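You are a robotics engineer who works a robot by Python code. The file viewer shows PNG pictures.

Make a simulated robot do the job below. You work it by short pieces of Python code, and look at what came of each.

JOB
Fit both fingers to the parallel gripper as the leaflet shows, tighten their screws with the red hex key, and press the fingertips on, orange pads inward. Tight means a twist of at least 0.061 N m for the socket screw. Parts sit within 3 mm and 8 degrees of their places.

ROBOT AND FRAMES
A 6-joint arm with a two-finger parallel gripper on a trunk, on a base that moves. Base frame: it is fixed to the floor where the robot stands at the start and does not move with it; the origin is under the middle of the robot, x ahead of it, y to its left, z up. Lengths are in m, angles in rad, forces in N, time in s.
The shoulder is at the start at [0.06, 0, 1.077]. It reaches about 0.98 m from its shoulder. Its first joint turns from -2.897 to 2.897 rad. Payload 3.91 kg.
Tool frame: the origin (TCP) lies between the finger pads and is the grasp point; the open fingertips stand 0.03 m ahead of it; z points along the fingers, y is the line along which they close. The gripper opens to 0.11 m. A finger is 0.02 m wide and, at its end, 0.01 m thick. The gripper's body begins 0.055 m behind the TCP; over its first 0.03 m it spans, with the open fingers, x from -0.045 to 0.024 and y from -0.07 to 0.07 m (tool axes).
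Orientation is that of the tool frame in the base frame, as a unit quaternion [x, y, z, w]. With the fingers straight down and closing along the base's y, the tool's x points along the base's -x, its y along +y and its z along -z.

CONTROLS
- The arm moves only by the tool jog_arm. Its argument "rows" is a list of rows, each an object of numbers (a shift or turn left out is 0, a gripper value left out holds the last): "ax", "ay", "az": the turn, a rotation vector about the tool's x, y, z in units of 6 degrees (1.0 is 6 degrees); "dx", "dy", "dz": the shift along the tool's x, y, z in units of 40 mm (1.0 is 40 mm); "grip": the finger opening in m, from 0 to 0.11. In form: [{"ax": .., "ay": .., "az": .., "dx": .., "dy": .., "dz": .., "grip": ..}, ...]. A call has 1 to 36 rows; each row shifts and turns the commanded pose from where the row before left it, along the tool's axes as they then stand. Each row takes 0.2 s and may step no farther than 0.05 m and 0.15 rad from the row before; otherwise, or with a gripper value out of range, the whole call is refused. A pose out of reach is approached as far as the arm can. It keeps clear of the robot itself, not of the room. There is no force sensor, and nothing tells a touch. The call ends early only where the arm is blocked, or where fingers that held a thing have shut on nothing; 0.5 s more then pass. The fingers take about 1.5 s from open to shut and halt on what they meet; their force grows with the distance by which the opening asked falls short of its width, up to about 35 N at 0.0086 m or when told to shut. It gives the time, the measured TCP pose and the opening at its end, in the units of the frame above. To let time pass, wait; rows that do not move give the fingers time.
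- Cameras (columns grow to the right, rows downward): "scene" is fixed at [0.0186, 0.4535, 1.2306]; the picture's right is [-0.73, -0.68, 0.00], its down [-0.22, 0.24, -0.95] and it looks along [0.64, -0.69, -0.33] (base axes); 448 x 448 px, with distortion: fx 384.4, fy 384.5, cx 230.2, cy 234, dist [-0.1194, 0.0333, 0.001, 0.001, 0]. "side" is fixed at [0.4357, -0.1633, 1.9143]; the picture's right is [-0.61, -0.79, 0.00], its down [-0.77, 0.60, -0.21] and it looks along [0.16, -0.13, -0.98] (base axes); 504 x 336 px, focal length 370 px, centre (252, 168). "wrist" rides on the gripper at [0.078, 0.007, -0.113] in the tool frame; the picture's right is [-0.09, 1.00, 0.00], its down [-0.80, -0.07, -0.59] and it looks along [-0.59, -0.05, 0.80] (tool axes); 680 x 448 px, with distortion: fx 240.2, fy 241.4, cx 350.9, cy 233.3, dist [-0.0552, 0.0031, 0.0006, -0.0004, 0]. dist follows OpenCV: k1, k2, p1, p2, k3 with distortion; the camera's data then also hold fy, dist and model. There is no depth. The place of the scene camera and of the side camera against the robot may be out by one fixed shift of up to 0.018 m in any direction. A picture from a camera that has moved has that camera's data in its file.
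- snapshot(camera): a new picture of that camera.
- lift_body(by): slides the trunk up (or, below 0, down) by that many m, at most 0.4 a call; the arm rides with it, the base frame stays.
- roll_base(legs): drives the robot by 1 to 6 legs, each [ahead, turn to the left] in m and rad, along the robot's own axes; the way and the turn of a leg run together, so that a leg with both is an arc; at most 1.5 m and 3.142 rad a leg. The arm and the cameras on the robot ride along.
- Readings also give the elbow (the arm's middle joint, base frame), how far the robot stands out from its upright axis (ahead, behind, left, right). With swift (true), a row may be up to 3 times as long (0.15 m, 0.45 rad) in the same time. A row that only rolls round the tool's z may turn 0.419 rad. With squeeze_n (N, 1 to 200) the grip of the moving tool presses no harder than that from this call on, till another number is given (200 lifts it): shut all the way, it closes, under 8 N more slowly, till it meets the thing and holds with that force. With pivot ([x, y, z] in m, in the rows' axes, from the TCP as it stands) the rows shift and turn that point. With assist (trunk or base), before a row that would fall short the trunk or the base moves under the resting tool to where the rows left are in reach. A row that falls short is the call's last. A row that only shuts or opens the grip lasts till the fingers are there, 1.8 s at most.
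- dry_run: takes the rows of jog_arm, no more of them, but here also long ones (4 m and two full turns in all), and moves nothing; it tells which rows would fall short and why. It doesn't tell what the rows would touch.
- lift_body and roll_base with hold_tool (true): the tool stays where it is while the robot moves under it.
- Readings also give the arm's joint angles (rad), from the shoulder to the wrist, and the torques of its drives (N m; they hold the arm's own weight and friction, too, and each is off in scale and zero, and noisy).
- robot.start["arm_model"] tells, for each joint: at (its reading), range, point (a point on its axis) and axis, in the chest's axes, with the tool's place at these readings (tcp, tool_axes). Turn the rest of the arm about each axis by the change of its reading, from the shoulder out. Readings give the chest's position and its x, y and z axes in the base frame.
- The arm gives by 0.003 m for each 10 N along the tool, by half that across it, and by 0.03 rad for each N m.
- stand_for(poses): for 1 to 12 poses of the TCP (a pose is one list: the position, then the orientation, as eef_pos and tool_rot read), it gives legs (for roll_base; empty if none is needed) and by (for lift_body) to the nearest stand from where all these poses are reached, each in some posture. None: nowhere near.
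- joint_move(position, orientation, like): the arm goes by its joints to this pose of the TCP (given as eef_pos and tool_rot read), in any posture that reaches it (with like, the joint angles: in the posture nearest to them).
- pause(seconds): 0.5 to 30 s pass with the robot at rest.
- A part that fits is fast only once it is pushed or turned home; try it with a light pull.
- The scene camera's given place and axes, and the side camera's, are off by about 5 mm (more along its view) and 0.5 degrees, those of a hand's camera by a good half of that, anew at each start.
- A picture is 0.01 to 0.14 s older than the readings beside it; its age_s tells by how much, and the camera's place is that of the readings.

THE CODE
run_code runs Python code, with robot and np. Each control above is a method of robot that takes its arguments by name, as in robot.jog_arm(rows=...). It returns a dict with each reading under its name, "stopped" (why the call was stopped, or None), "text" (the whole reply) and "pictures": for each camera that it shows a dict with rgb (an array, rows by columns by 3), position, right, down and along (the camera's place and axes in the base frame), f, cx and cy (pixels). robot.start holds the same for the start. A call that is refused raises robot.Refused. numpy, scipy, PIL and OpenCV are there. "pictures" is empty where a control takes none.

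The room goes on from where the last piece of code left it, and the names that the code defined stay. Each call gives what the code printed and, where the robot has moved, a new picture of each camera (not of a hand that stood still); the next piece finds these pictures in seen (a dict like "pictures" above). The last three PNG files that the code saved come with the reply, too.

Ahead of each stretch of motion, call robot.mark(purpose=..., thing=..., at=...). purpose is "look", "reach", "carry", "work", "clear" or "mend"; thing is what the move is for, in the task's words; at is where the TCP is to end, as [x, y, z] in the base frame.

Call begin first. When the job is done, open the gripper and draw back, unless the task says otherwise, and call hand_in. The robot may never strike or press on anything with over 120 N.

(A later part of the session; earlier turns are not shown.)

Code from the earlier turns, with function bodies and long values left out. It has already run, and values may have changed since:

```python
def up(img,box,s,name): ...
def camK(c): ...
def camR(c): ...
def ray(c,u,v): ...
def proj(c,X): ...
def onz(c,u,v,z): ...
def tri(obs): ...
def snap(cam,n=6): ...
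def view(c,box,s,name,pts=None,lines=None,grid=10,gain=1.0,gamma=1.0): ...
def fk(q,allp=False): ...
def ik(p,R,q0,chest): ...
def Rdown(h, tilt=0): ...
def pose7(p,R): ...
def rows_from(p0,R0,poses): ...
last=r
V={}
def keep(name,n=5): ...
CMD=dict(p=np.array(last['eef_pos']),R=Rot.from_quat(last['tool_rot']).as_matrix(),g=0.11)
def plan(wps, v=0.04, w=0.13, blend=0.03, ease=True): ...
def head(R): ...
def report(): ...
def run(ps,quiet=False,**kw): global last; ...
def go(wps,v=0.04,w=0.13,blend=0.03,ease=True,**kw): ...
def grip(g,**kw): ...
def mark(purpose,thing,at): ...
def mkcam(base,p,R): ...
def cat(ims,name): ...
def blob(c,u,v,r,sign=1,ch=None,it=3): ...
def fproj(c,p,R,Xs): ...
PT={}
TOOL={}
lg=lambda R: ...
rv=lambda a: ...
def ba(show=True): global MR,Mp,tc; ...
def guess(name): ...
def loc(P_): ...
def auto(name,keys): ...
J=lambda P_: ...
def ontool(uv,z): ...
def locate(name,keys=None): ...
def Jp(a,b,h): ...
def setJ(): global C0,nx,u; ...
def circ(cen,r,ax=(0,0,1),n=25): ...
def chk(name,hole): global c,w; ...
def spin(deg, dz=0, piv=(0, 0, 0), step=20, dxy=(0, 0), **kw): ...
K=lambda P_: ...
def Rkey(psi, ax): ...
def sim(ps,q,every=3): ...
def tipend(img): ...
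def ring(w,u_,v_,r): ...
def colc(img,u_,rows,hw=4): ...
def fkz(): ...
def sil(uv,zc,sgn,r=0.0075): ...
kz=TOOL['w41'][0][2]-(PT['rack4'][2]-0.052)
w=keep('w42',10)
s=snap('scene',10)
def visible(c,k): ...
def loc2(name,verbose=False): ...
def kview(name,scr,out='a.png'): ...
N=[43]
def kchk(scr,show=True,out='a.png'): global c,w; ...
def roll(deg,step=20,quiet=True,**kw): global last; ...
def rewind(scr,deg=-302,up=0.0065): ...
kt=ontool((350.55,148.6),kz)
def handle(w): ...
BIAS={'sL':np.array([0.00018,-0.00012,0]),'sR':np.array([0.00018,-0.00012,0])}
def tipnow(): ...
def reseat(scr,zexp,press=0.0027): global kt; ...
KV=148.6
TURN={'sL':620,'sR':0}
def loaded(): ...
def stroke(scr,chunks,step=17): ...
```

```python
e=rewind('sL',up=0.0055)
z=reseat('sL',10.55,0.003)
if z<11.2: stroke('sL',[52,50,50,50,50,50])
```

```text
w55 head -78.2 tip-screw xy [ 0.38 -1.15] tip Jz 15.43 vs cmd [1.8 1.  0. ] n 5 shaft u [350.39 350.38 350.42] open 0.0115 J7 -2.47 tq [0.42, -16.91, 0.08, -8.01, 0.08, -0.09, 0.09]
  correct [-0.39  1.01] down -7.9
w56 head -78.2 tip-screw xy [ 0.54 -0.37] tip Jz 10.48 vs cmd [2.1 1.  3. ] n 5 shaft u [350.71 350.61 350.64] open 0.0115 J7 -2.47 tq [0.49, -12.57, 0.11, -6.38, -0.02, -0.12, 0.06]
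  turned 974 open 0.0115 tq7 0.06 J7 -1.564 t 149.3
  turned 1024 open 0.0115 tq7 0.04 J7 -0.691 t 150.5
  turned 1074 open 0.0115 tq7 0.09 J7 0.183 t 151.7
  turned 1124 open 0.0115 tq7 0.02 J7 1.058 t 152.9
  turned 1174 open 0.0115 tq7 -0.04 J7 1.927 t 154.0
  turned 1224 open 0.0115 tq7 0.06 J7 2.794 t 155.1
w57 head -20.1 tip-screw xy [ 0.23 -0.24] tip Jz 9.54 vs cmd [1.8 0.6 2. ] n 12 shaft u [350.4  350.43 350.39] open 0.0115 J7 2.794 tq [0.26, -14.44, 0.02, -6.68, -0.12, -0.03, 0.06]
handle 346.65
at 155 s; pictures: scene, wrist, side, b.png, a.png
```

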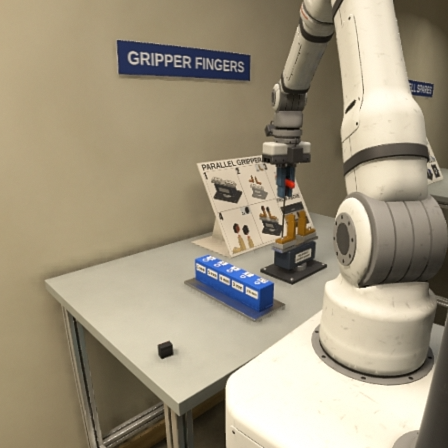

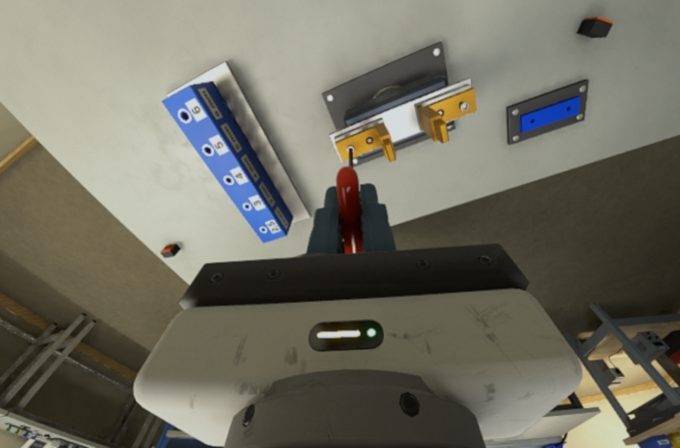

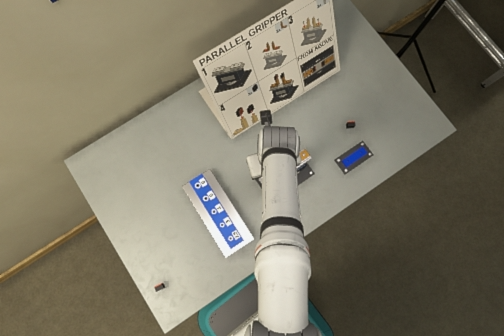

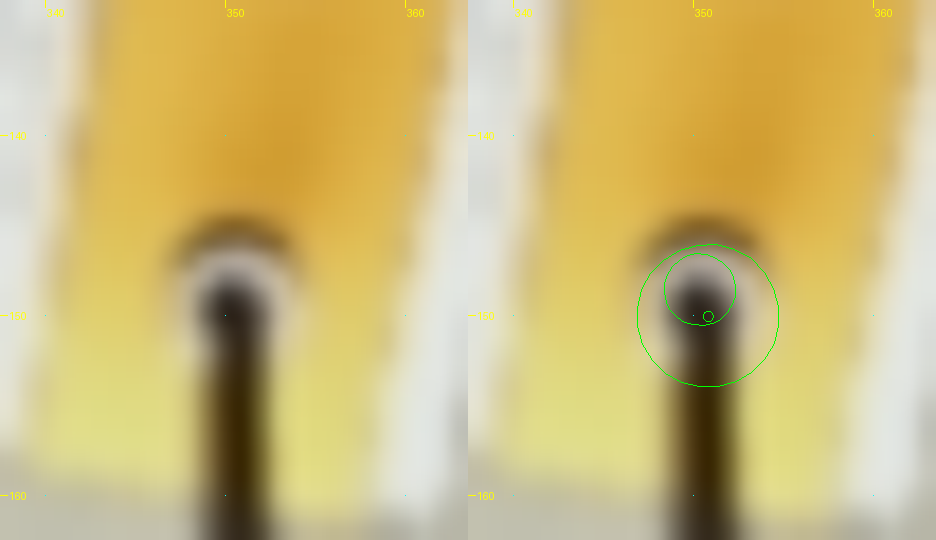

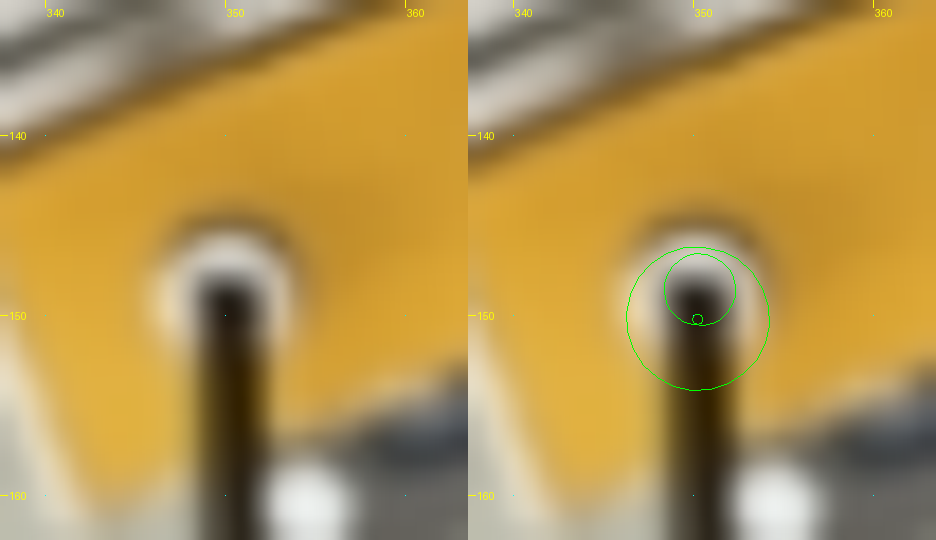

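```python
e=rewind('sL',up=0.0062)
z=reseat('sL',9.7,0.0025)
if z<10.5: stroke('sL',[32]+[30]*9,step=15)
```

```text
w58 head -78.1 tip-screw xy [ 0.36 -0.47] tip Jz 12.28 vs cmd [ 1.9  0.9 -1.4] n 5 shaft u [350.49 350.38 350.45] open 0.0115 J7 -2.47 tq [0.4, -15.95, 0.21, -8.64, 0.05, 0.01, -0.02]
  correct [-0.17  0.35] down -5.1
w59 head -78.3 tip-screw xy [-0.02  0.25] tip Jz 9.41 vs cmd [1.7 1.3 0.8] n 5 shaft u [350.19 350.17 350.33] open 0.0115 J7 -2.466 tq [-0.22, -14.28, 0.19, -7.67, 0.01, -0.08, 0.04]
  turned 1256 open 0.0115 tq7 0.05 J7 -1.911 t 161.7
  turned 1286 open 0.0115 tq7 0.06 J7 -1.398 t 162.6
  turned 1316 open 0.0115 tq7 -0.01 J7 -0.864 t 163.5
  turned 1346 open 0.0115 tq7 -0.07 J7 -0.34 t 164.4
  turned 1376 open 0.0115 tq7 0.03 J7 0.183 t 165.3
  turned 1406 open 0.0115 tq7 -0.02 J7 0.705 t 166.3
  turned 1436 open 0.0115 tq7 -0.03 J7 1.225 t 167.3
  turned 1466 open 0.0115 tq7 0.02 J7 1.751 t 168.3
  turned 1496 open 0.0115 tq7 -0.01 J7 2.278 t 169.2
  turned 1526 open 0.0115 tq7 0.0 J7 2.801 t 170.1
w60 head -20.0 tip-screw xy [0.28 0.23] tip Jz 8.94 vs cmd [2.  0.8 0.3] n 12 shaft u [350.62 350.63 350.69] open 0.0115 J7 2.801 tq [0.49, -16.01, 0.25, -7.89, 0.15, -0.14, 0.0]
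handle 346.68
at 170 s; pictures: scene, wrist, side, b.png, a.png
```

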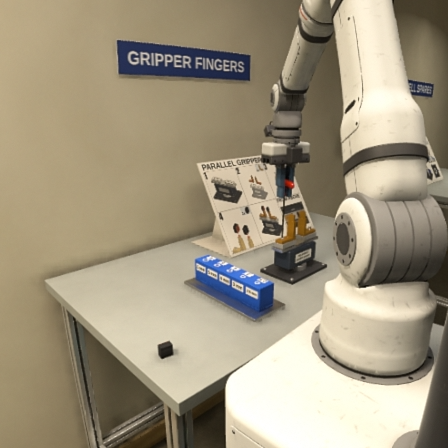

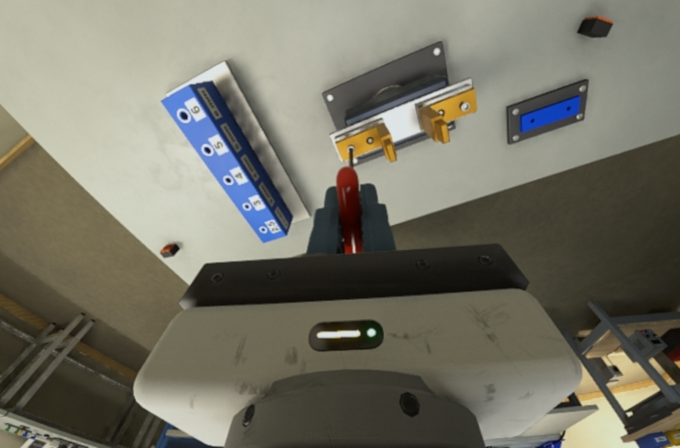

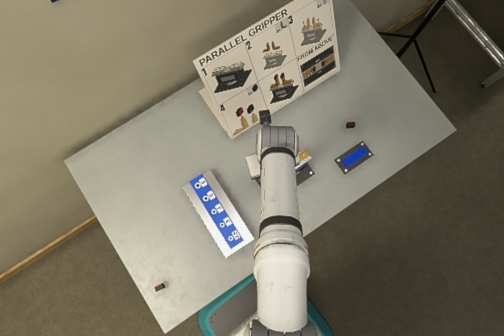

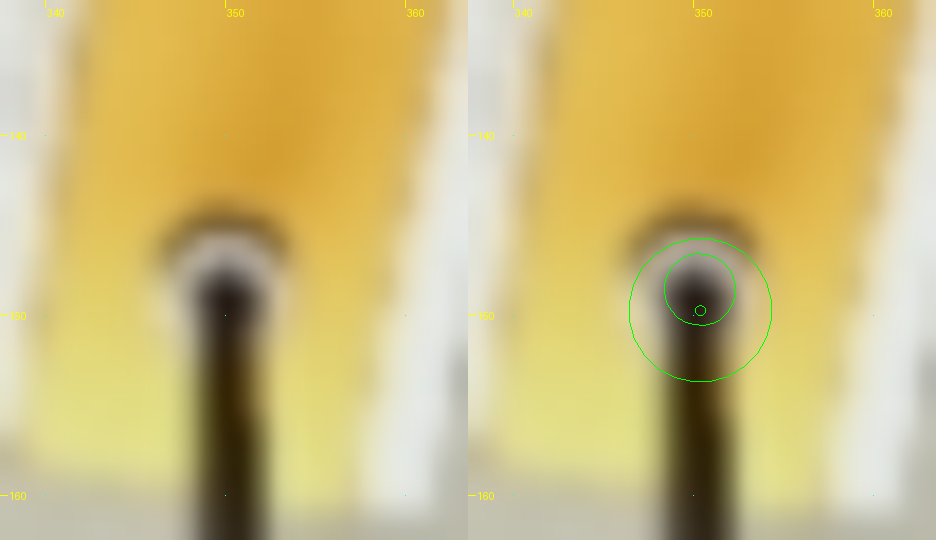

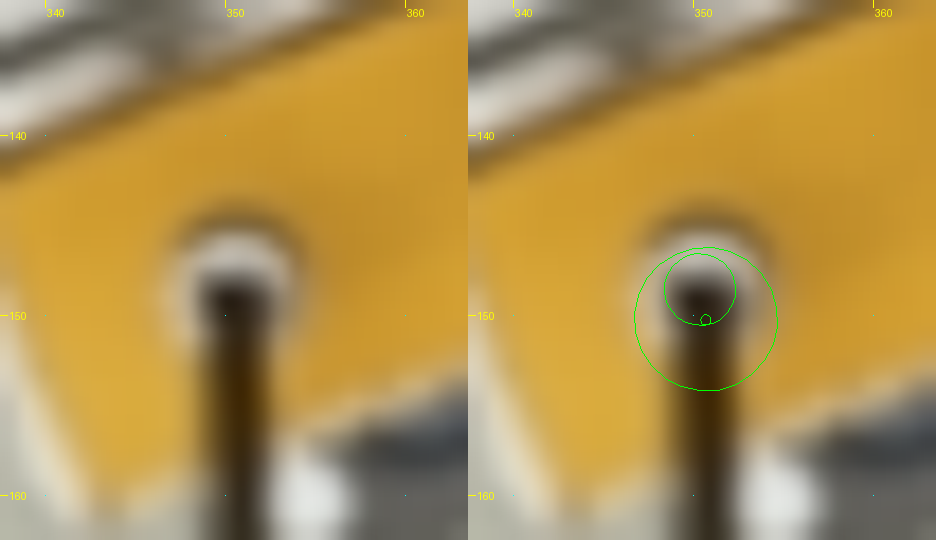

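```python
def htop(w):
    img=w['rgb'].astype(float)[160:174,343:348].mean(1);g=img[:,1];a,b=g[:2].mean(),g[-3:].mean();return round(159.5+float(np.clip((g-b)/(a-b),0,1).sum()),2)
for i in (42,45,47,48,49,51,52,53,54,55,56,57,58,59,60):
    v=V[f'w{i}'];p,R=TOOL[f'w{i}'];print(i,htop(v),handle(v),J(p+R@kt)[2])
cat([view(V[f'w{i}'],(336,135,366,185),10,'a.png',grid=5) for i in(47,51,54,57,60)],'a.png')
s2_=snap('scene',12)
cat([view(x,(272,220,318,250),16,'b.png',grid=5) for x in(s,s2_)],'b.png')
```

```text
42 166.09 346.81 24.14
45 166.1 346.79 12.61
47 166.25 346.63 12.16
48 166.08 346.85 15.8
49 166.06 346.87 11.97
51 166.03 346.61 11.48
52 166.07 346.83 14.91
53 166.04 346.85 11.26
54 166.21 346.62 10.65
55 166.23 346.84 15.43
56 166.12 346.83 10.48
57 166.6 346.65 9.54
58 166.47 346.82 12.28
59 166.46 346.82 9.41
60 166.57 346.68 8.94
at 170 s; pictures: a.png, b.png
```

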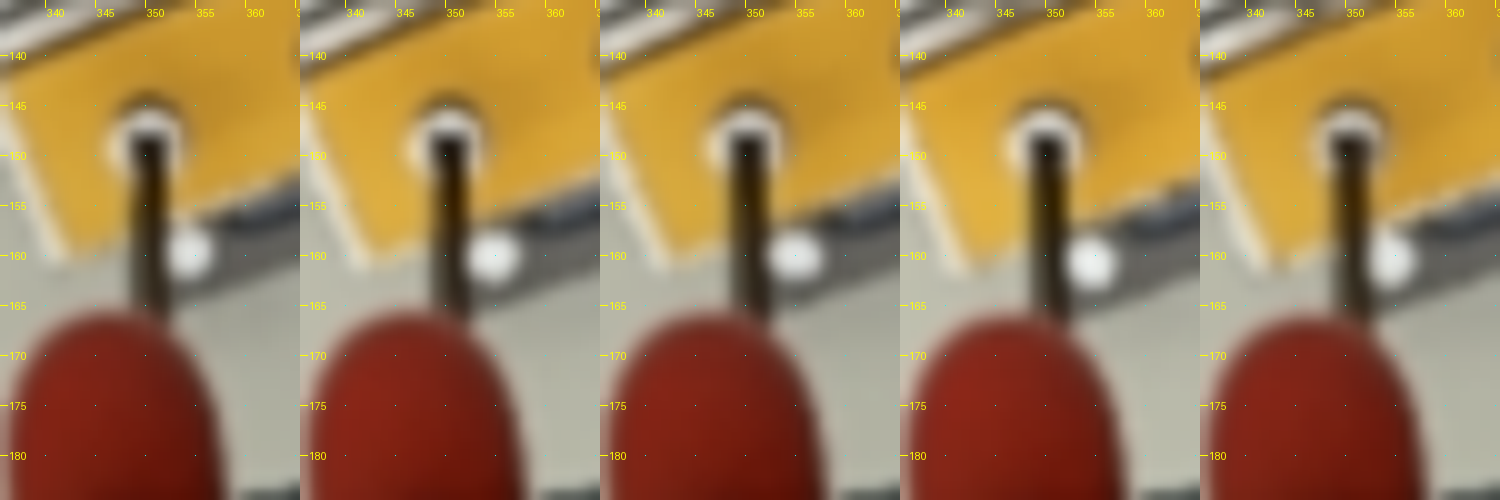

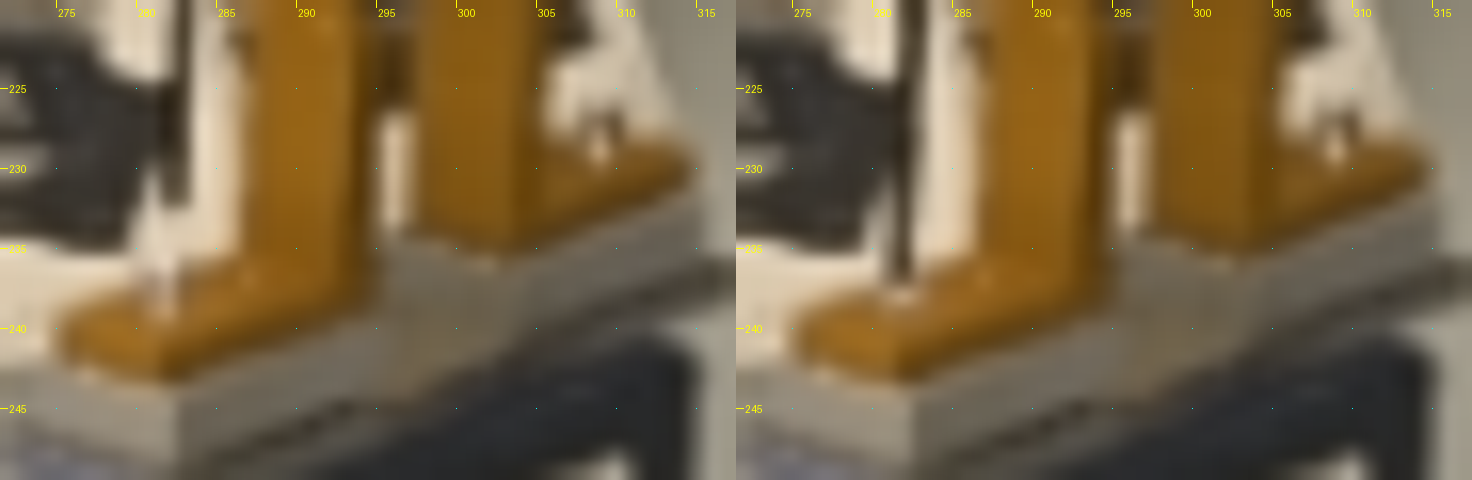

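```python
kz-=0.0005;kt[2]=kz
e=rewind('sL',up=0.0052)
z=reseat('sL',9.35,0.0027)
if z<10.1: stroke('sL',[32]+[30]*9,step=15)
```

```text
w61 head -78.3 tip-screw xy [-1.21 -0.03] tip Jz 13.64 vs cmd [ 0.5  1.  -0.7] n 5 shaft u [350.72 350.61 350.68] open 0.0115 J7 -2.47 tq [-0.18, -17.17, 0.11, -8.64, -0.01, -0.12, 0.0]
  correct [1.62 0.09] down -7.0
w62 head -78.0 tip-screw xy [0.42 0.01] tip Jz 9.43 vs cmd [1.  1.2 2.1] n 5 shaft u [350.64 350.61 350.71] open 0.0115 J7 -2.471 tq [0.1, -14.39, 0.31, -7.17, 0.02, -0.02, 0.05]
  turned 1558 open 0.0115 tq7 0.03 J7 -1.915 t 177.1
  turned 1588 open 0.0115 tq7 0.08 J7 -1.389 t 178.1
  turned 1618 open 0.0115 tq7 0.0 J7 -0.857 t 179.1
  turned 1648 open 0.0115 tq7 0.19 J7 -0.337 t 180.0
w63 head 159.9 tip-screw xy [1.   0.78] tip Jz 9.09 vs cmd [2.2 1.6 1.7] n 11 shaft u [349.91 349.78 350.23] open 0.0115 J7 -0.337 tq [-0.41, -13.73, 0.13, -7.11, 0.08, -0.01, 0.19]
handle 346.67
at 180 s; pictures: scene, wrist, side, b.png, a.png
```

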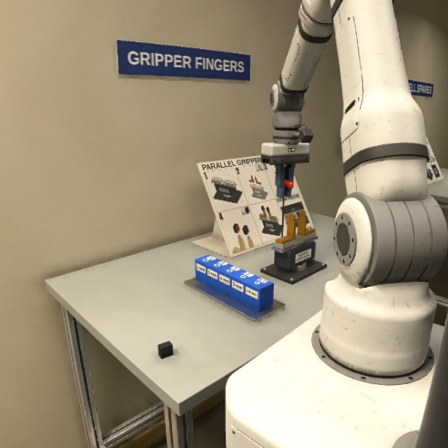

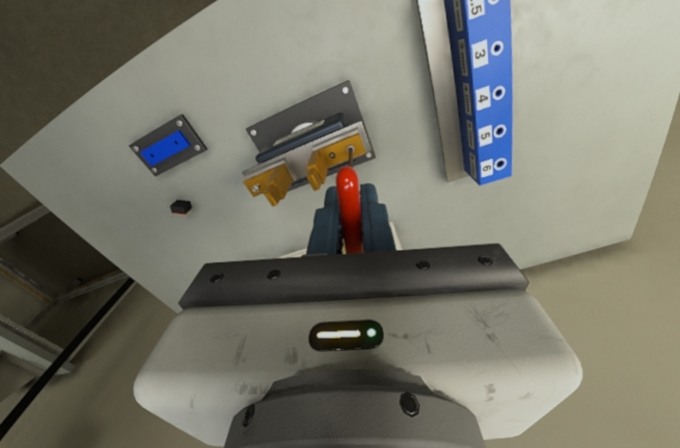

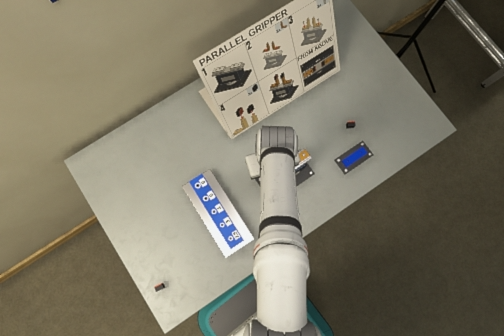

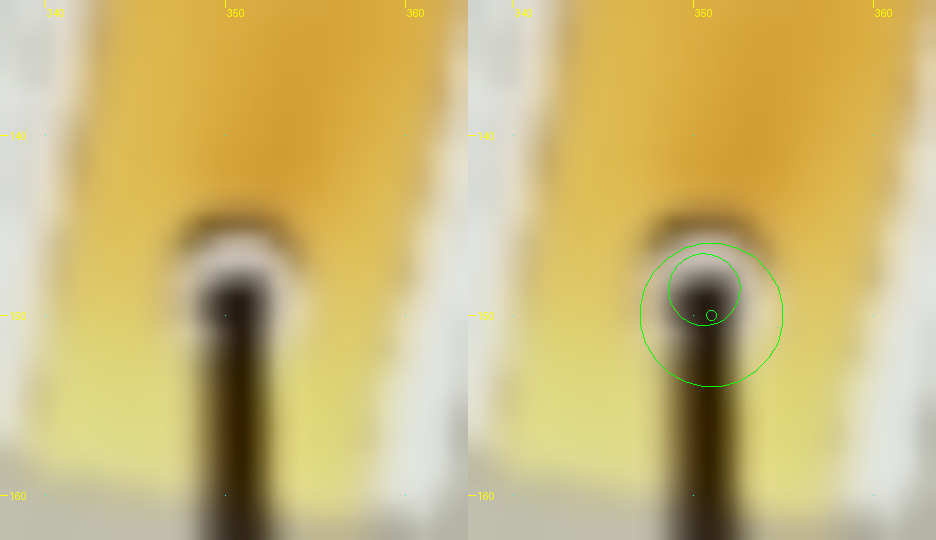

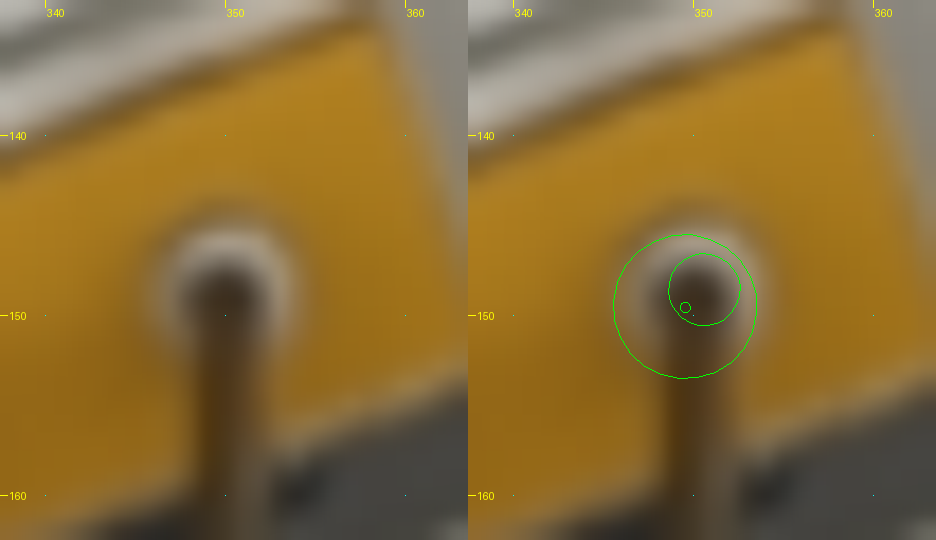

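```python
def tq(n=4):
    global last
    T=[]
    for i in range(n):
        last=robot.pause(seconds=0.5);T.append(last['joint torques'][6])
    print('tq7',T,'mean',round(float(np.mean(T)),3),'open',last['opening']);return np.mean(T)
base=[v['rd']['joint torques'][6] for k,v in V.items() if k!='w63'];print('baseline',np.mean(base),np.std(base))
tq(4)
```

```text
baseline 0.04476190476190476 0.039394510247517014
tq7 [0.1, 0.1, 0.1, 0.03] mean 0.083 open 0.0115
at 182 s; pictures: scene, wrist, side
```

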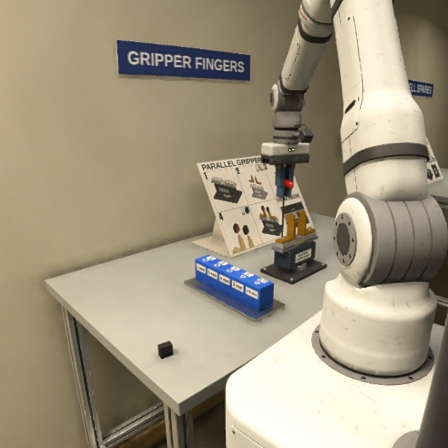

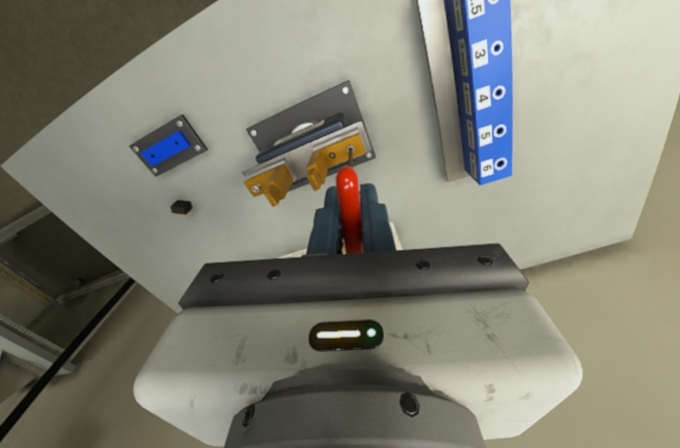

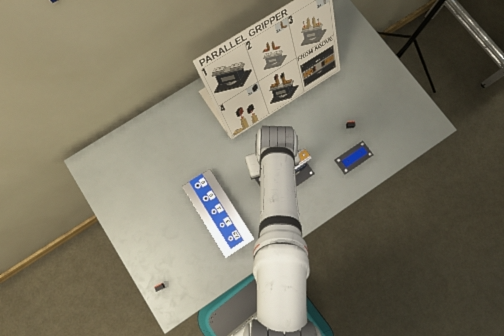

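```python
roll(12,6);TURN['sL']+=12;print(last['joint torques'][6],last['opening'],last['joint angles'][6]);tq(3);kchk('sL');print(handle(w),htop(w))
```

```text
0.16 0.0115 -0.133
tq7 [0.19, 0.18, 0.15] mean 0.173 open 0.0115
w64 head 147.9 tip-screw xy [ 0.69 -0.05] tip Jz 8.87 vs cmd [1.9 0.7 1.5] n 10 shaft u [350.17 350.13 349.8 ] open 0.0115 J7 -0.129 tq [0.37, -14.3, 0.11, -6.24, 0.03, 0.01, 0.15]
345.99 165.48
at 184 s; pictures: scene, wrist, side, a.png
```

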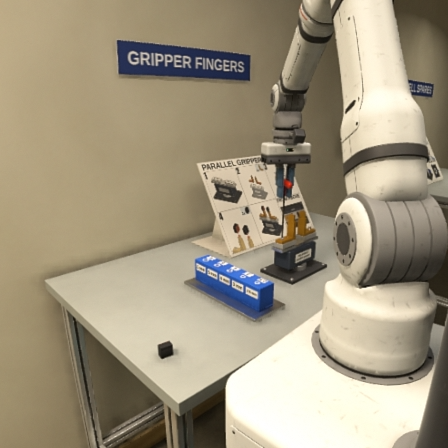

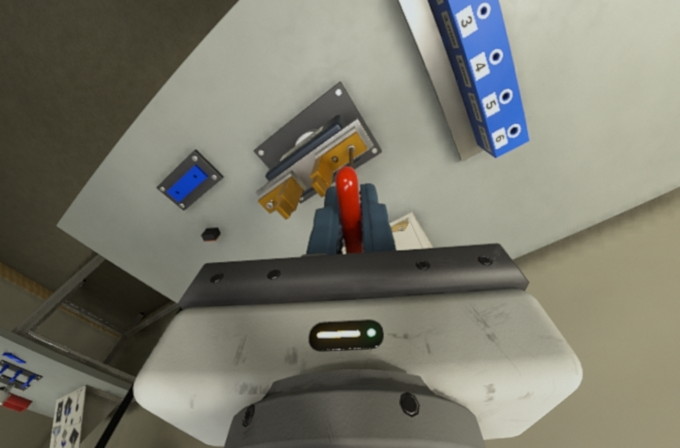

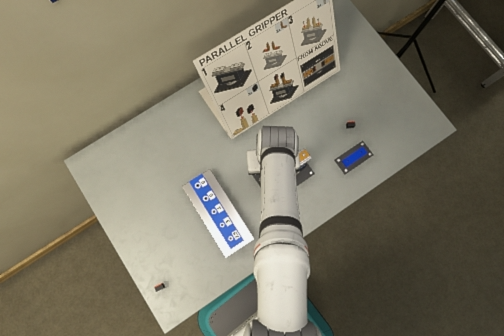

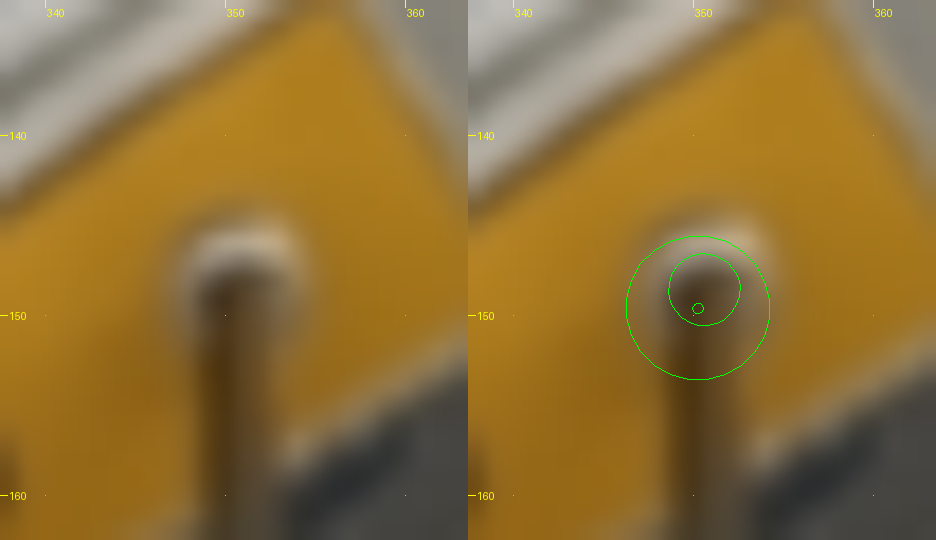

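```python
roll(-2,6)
go([(CMD['p']+[0,0,0.008],None,None)],v=0.004,quiet=True)
kt=np.array([0.0002,-0.0003,kz]);R2=Rdown(290);OFF=np.array([.0016,.0013,-.0003])
tK=PT['sR']-R2@kt-OFF
mark('carry','red hex key',tK)
def tipat(P_,R): return P_-R@kt-OFF
go([(tipat(Jp(-6,60,27),Rdown(160)),Rdown(160),None),(tipat(Jp(-30,38,30),Rdown(195)),Rdown(195),None),(tipat(Jp(-30,-38,30),Rdown(250)),Rdown(250),None),(tipat(Jp(-3,-60,28),R2),R2,None),(tipat(Jp(0,-60,21),R2),R2,None)],v=0.015,w=0.145,blend=0.012)
e=kchk('sR');print(w['rgb'][142:153,346:356,0],htop(w))
```

```text
t 190.6 stop None pos [ 0.5494 -0.4302  1.0565] err mm [ 1.1  1.1 -0.9] rot err deg [ 0.09 -0.07 -0.37] open 0.0115
   q [0.864, 0.497, 0.0, 1.587, 0.002, 1.059, -2.779] tq [-0.46, -20.52, 0.06, -8.8, -0.06, 0.03, -0.01] chest [0.1239, 0.0004, 1.0751]
w65 head -70.3 tip-screw xy [0.22 0.36] tip Jz 19.85 vs cmd [ 1.8  1.7 -1.5] n 4 shaft u [349.97 350.08 350.39] open 0.0115 J7 -2.779 tq [-0.46, -20.52, 0.06, -8.8, -0.06, 0.03, -0.01]
[[207 199 173 134 108 104 124 159 184 193]
 [205 185 138  93  89 100 106 129 172 193]
 [202 173 118 101 133 155 149 134 156 188]
 [199 171 122 102 121 151 171 173 161 186]
 [198 171 126 100  94 108 138 173 177 192]
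 [197 169 118  86  70  74 109 161 185 196]
 [198 171 117  73  56  67 119 178 198 200]
 [201 180 131  78  56  83 152 200 202 201]
 [202 189 150  89  59  94 164 199 202 203]
 [202 192 158  94  61  94 161 195 204 206]
 [202 193 159  94  63  94 160 197 207 207]] 166.1
at 191 s; pictures: scene, wrist, side, a.png
```

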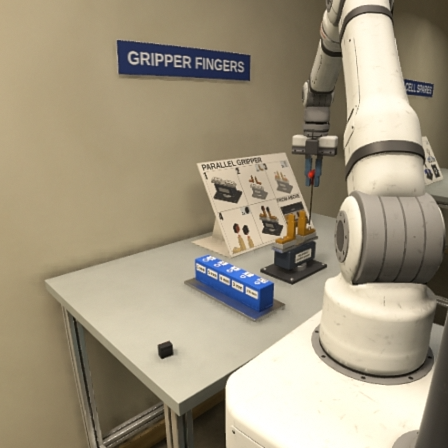

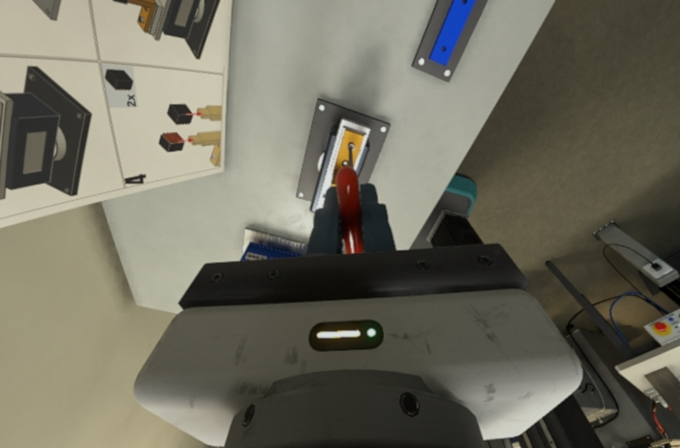

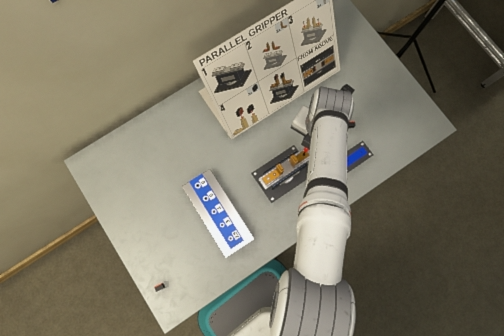

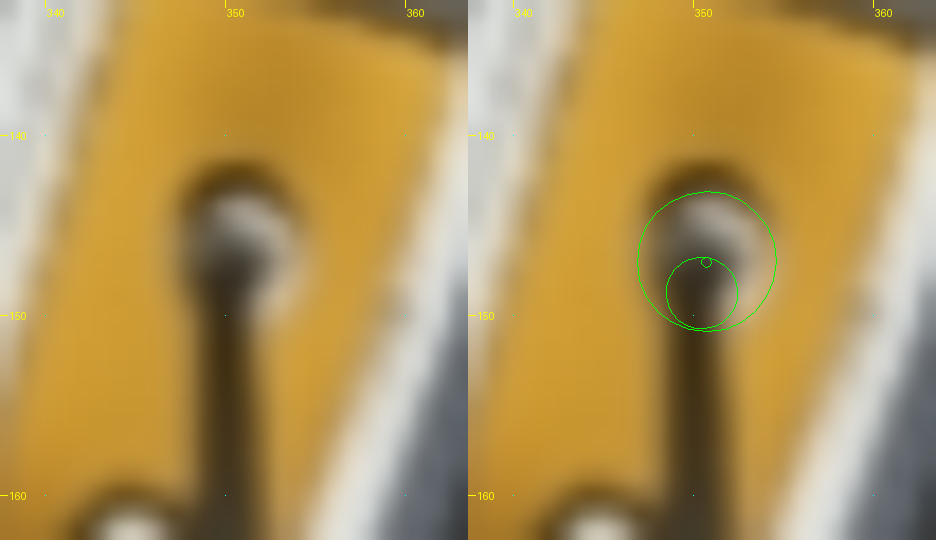

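```python
KV=148.35
mark('work','socket screw',PT['sR']+[0,0,kz-0.003])
z=reseat('sR',12.8,0.001)
print(kt)
```

```text
correct [-0.58 -0.14] down -8.0
w66 head -70.4 tip-screw xy [ 0.17 -0.39] tip Jz 12.38 vs cmd [ 1.7  1.4 -0.9] n 4 shaft u [349.96 350.09 350.27] open 0.0115 J7 -2.779 tq [-0.01, -19.29, 0.35, -8.58, 0.1, -0.18, 0.05]
[ 0.0007 -0.0007  0.1399]
at 192 s; pictures: scene, wrist, side, b.png
```

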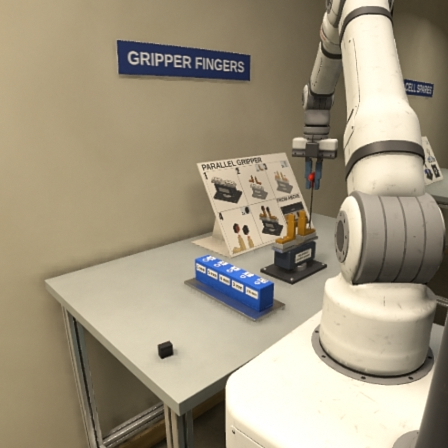

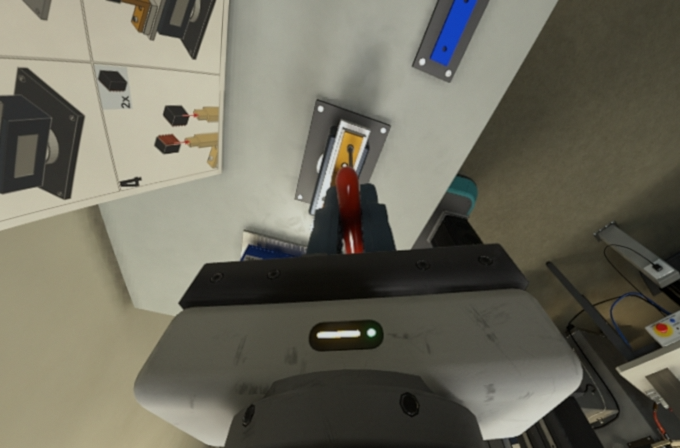

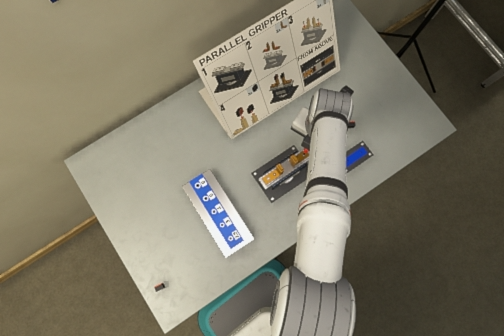

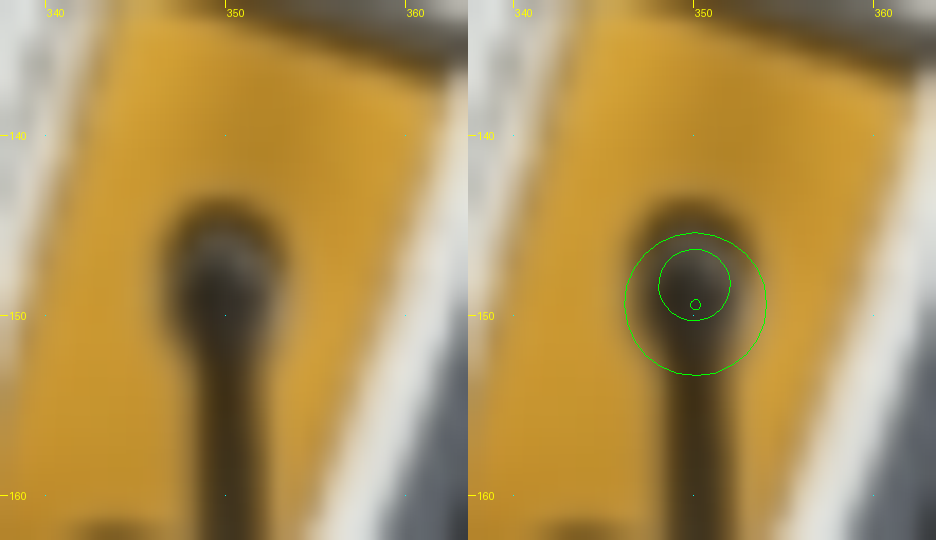

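```python
sh=CMD['R']@np.array([kt[0],kt[1],0])*0.8;sh[2]=-0.0021
go([(CMD['p']+sh,None,None)],v=0.0015,quiet=True)
kchk('sR',out='b.png')
stroke('sR',[320],step=21)
```

```text
w67 head -70.4 tip-screw xy [ 0.18 -0.37] tip Jz 11.72 vs cmd [1.  1.7 0.6] n 4 shaft u [350.04 350.14 350.26] open 0.0115 J7 -2.779 tq [0.1, -18.22, 0.25, -8.21, 0.06, -0.11, 0.02]
  turned 320 open 0.0115 tq7 0.02 J7 2.806 t 196.8
w68 head -30.5 tip-screw xy [ 0.45 -0.09] tip Jz 11.39 vs cmd [1.2 1.3 0.2] n 10 shaft u [350.31 350.31 350.13] open 0.0115 J7 2.806 tq [0.2, -18.57, 0.01, -7.8, 0.13, -0.2, 0.02]
handle 346.48
at 197 s; pictures: scene, wrist, side, b.png, a.png
```

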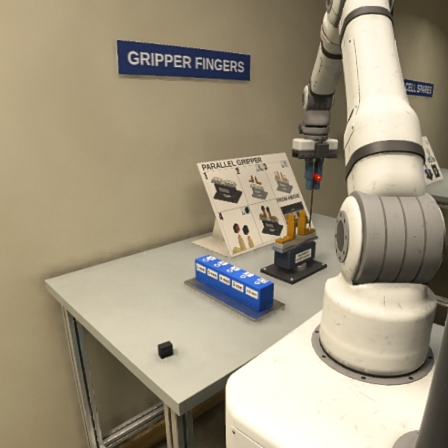

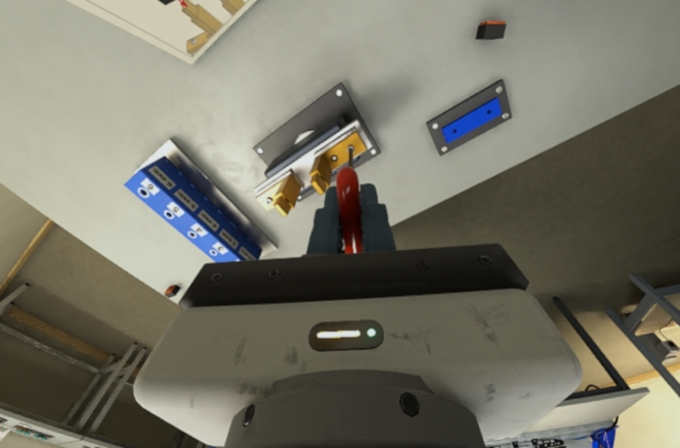

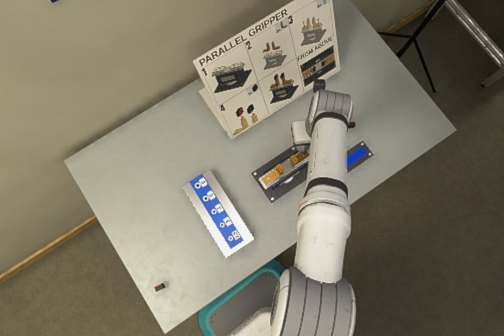

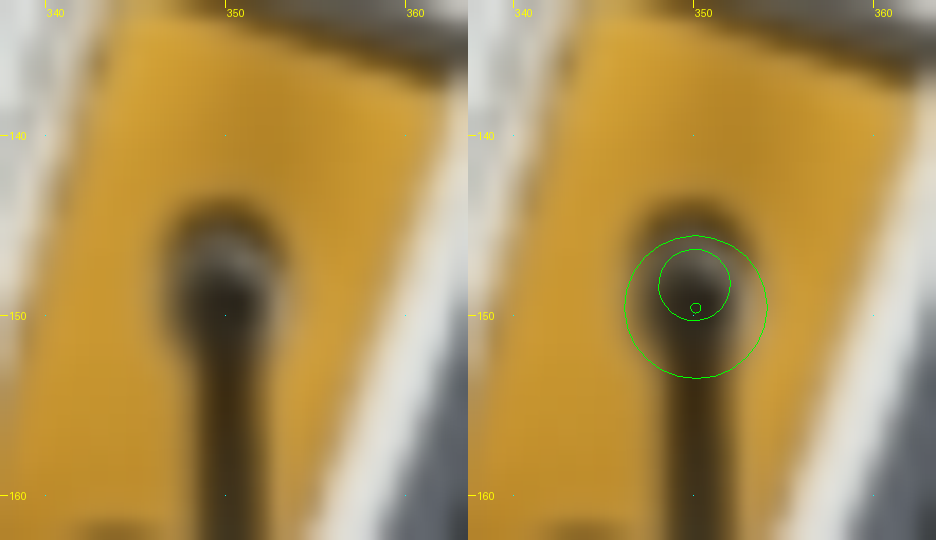

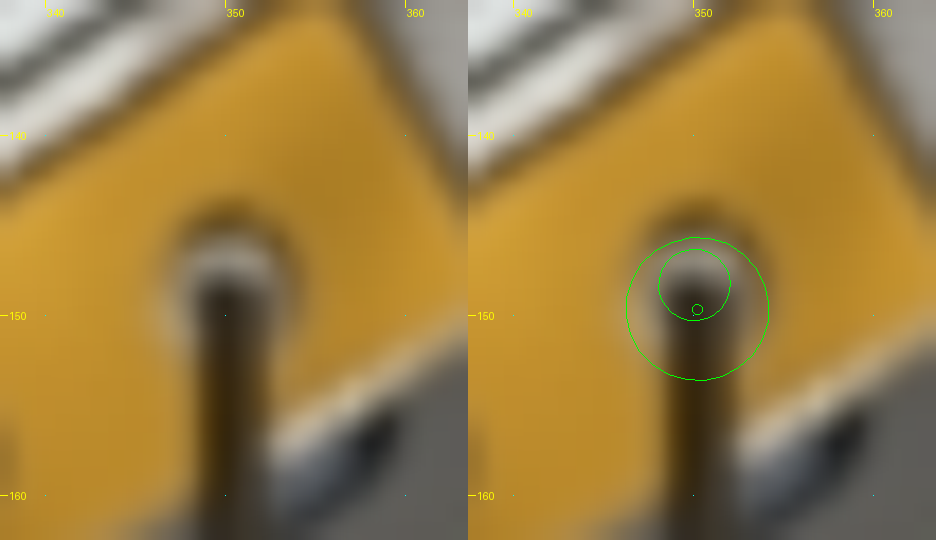

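```python
for zexp in (11.3,10.6):
    e=rewind('sR',up=0.0052)
    z=reseat('sR',zexp,0.0025)
    assert z<zexp+0.7
    if stroke('sR',[302],step=21): break
```

```text
w69 head -88.2 tip-screw xy [ 0.37 -0.85] tip Jz 15.94 vs cmd [ 1.3  1.5 -0.4] n 4 shaft u [350.15 350.33 350.31] open 0.0115 J7 -2.466 tq [0.18, -20.63, 0.21, -8.95, 0.03, -0.05, 0.04]
  correct [0.07 0.72] down -7.1
w70 head -88.5 tip-screw xy [-0.19 -0.32] tip Jz 10.73 vs cmd [1.  1.4 1.5] n 4 shaft u [350.19 350.31 350.45] open 0.0115 J7 -2.463 tq [0.03, -16.64, 0.23, -7.16, -0.01, -0.18, 0.08]
  turned 622 open 0.0115 tq7 0.05 J7 2.796 t 206.1
w71 head -29.8 tip-screw xy [1.04 0.47] tip Jz 10.84 vs cmd [1.9 1.5 1.6] n 10 shaft u [350.97 351.32 351.43] open 0.0115 J7 2.796 tq [-0.18, -17.86, 0.03, -7.28, 0.02, -0.27, 0.05]
handle 346.29
w72 head -88.3 tip-screw xy [ 0.32 -0.47] tip Jz 13.05 vs cmd [ 1.5  1.3 -1.4] n 4 shaft u [350.6  350.9  350.92] open 0.0115 J7 -2.466 tq [0.11, -20.37, -0.17, -8.27, 0.06, -0.03, 0.07]
  correct [0.46 0.31] down -5.0
w73 head -88.2 tip-screw xy [ 0.11 -0.63] tip Jz 10.25 vs cmd [1.5 0.8 0.8] n 4 shaft u [350.4  351.   351.14] open 0.0115 J7 -2.466 tq [-0.38, -18.67, 0.25, -7.61, 0.04, -0.14, 0.08]
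  turned 924 open 0.0115 tq7 -0.06 J7 2.801 t 215.2
w74 head -29.9 tip-screw xy [ 0.59 -0.51] tip Jz 9.94 vs cmd [1.4 0.8 0.5] n 9 shaft u [351.14 351.07 351.34] open 0.0115 J7 2.801 tq [-0.11, -17.92, 0.17, -7.76, 0.11, 0.01, -0.06]
handle 346.38
at 215 s; pictures: scene, wrist, side, b.png, a.png
```

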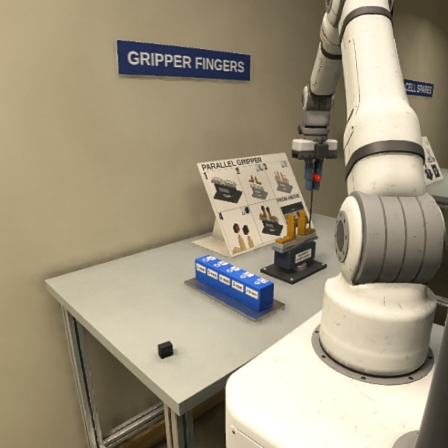

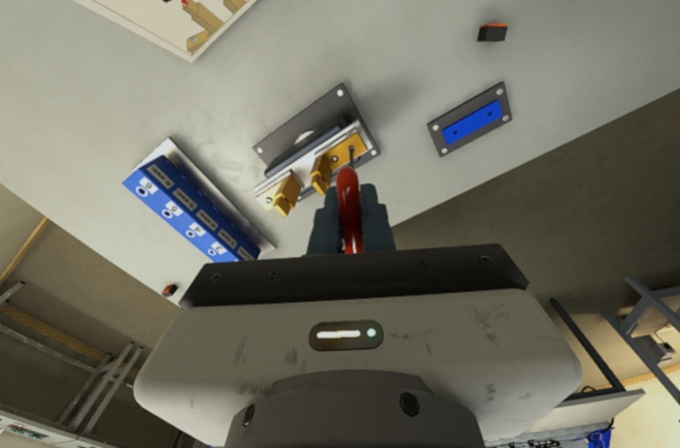

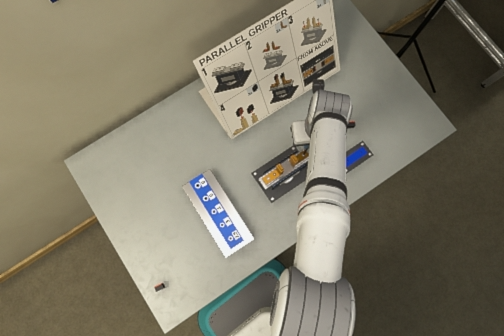

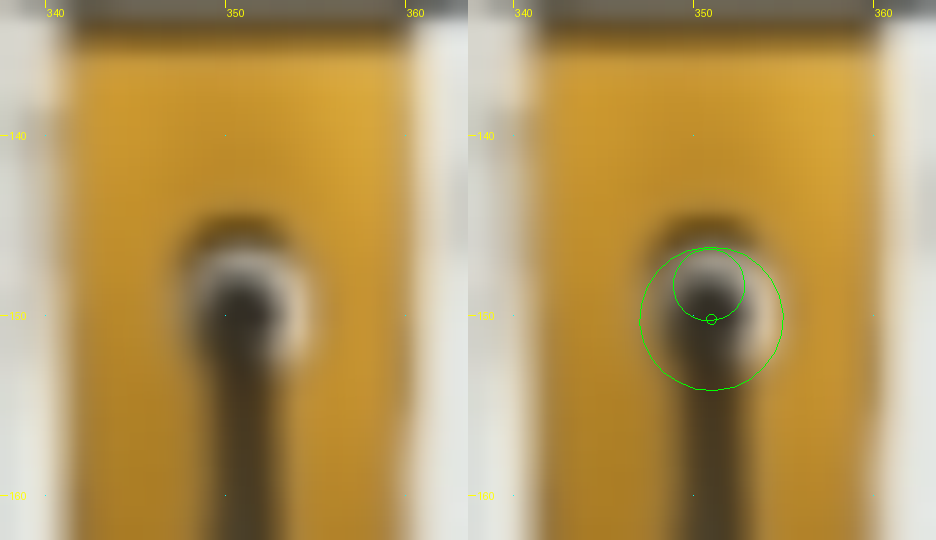

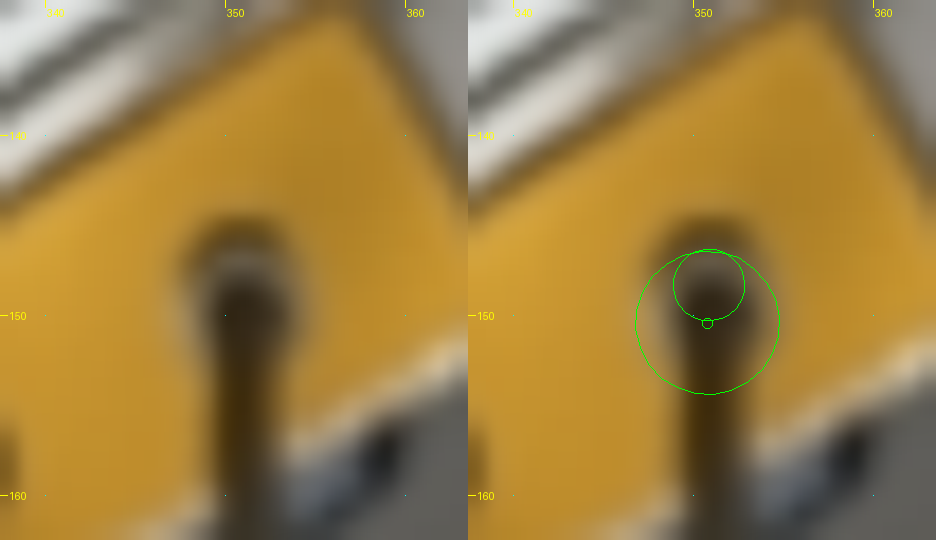

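```python
KV=148.8
def loaded():
    global last
    t=last['joint torques'][6]
    if last['opening']>0.0119 or t>0.17: return True
    if t>0.115 and 'conf' not in last:
        last=robot.pause(seconds=0.5);last['conf']=(t+last['joint torques'][6])/2>0.095;print('   again',last['joint torques'][6])
    return last.get('conf',False)
e=rewind('sR',up=0.0055)
z=reseat('sR',9.7,0.0025)
assert z<10.4
if not stroke('sR',[202,50,50]):
    e=rewind('sR',up=0.0055)
    z=reseat('sR',9.1,0.0025)
    assert z<9.8
    stroke('sR',[38]*7+[36],step=19)
```

```text
w75 head -88.2 tip-screw xy [-0.41 -0.51] tip Jz 14.74 vs cmd [ 1.   1.  -0.2] n 4 shaft u [351.14 351.11 351.1 ] open 0.0115 J7 -2.473 tq [0.16, -20.14, 0.08, -9.34, 0.06, -0.02, 0.11]
  correct [ 0.81 -0.11] down -7.5
w76 head -88.4 tip-screw xy [1.03 0.53] tip Jz 12.35 vs cmd [2.  1.6 4.9] n 4 shaft u [351.23 351.26 351.3 ] open 0.0115 J7 -2.468 tq [-0.15, -13.37, -0.17, -3.87, 0.0, -0.1, 0.12]
Traceback (most recent call last):
  File "code74", line 12, in <module>
    assert z<10.4
           ^^^^^^
AssertionError
at 221 s; pictures: scene, wrist, side, a.png, b.png
```

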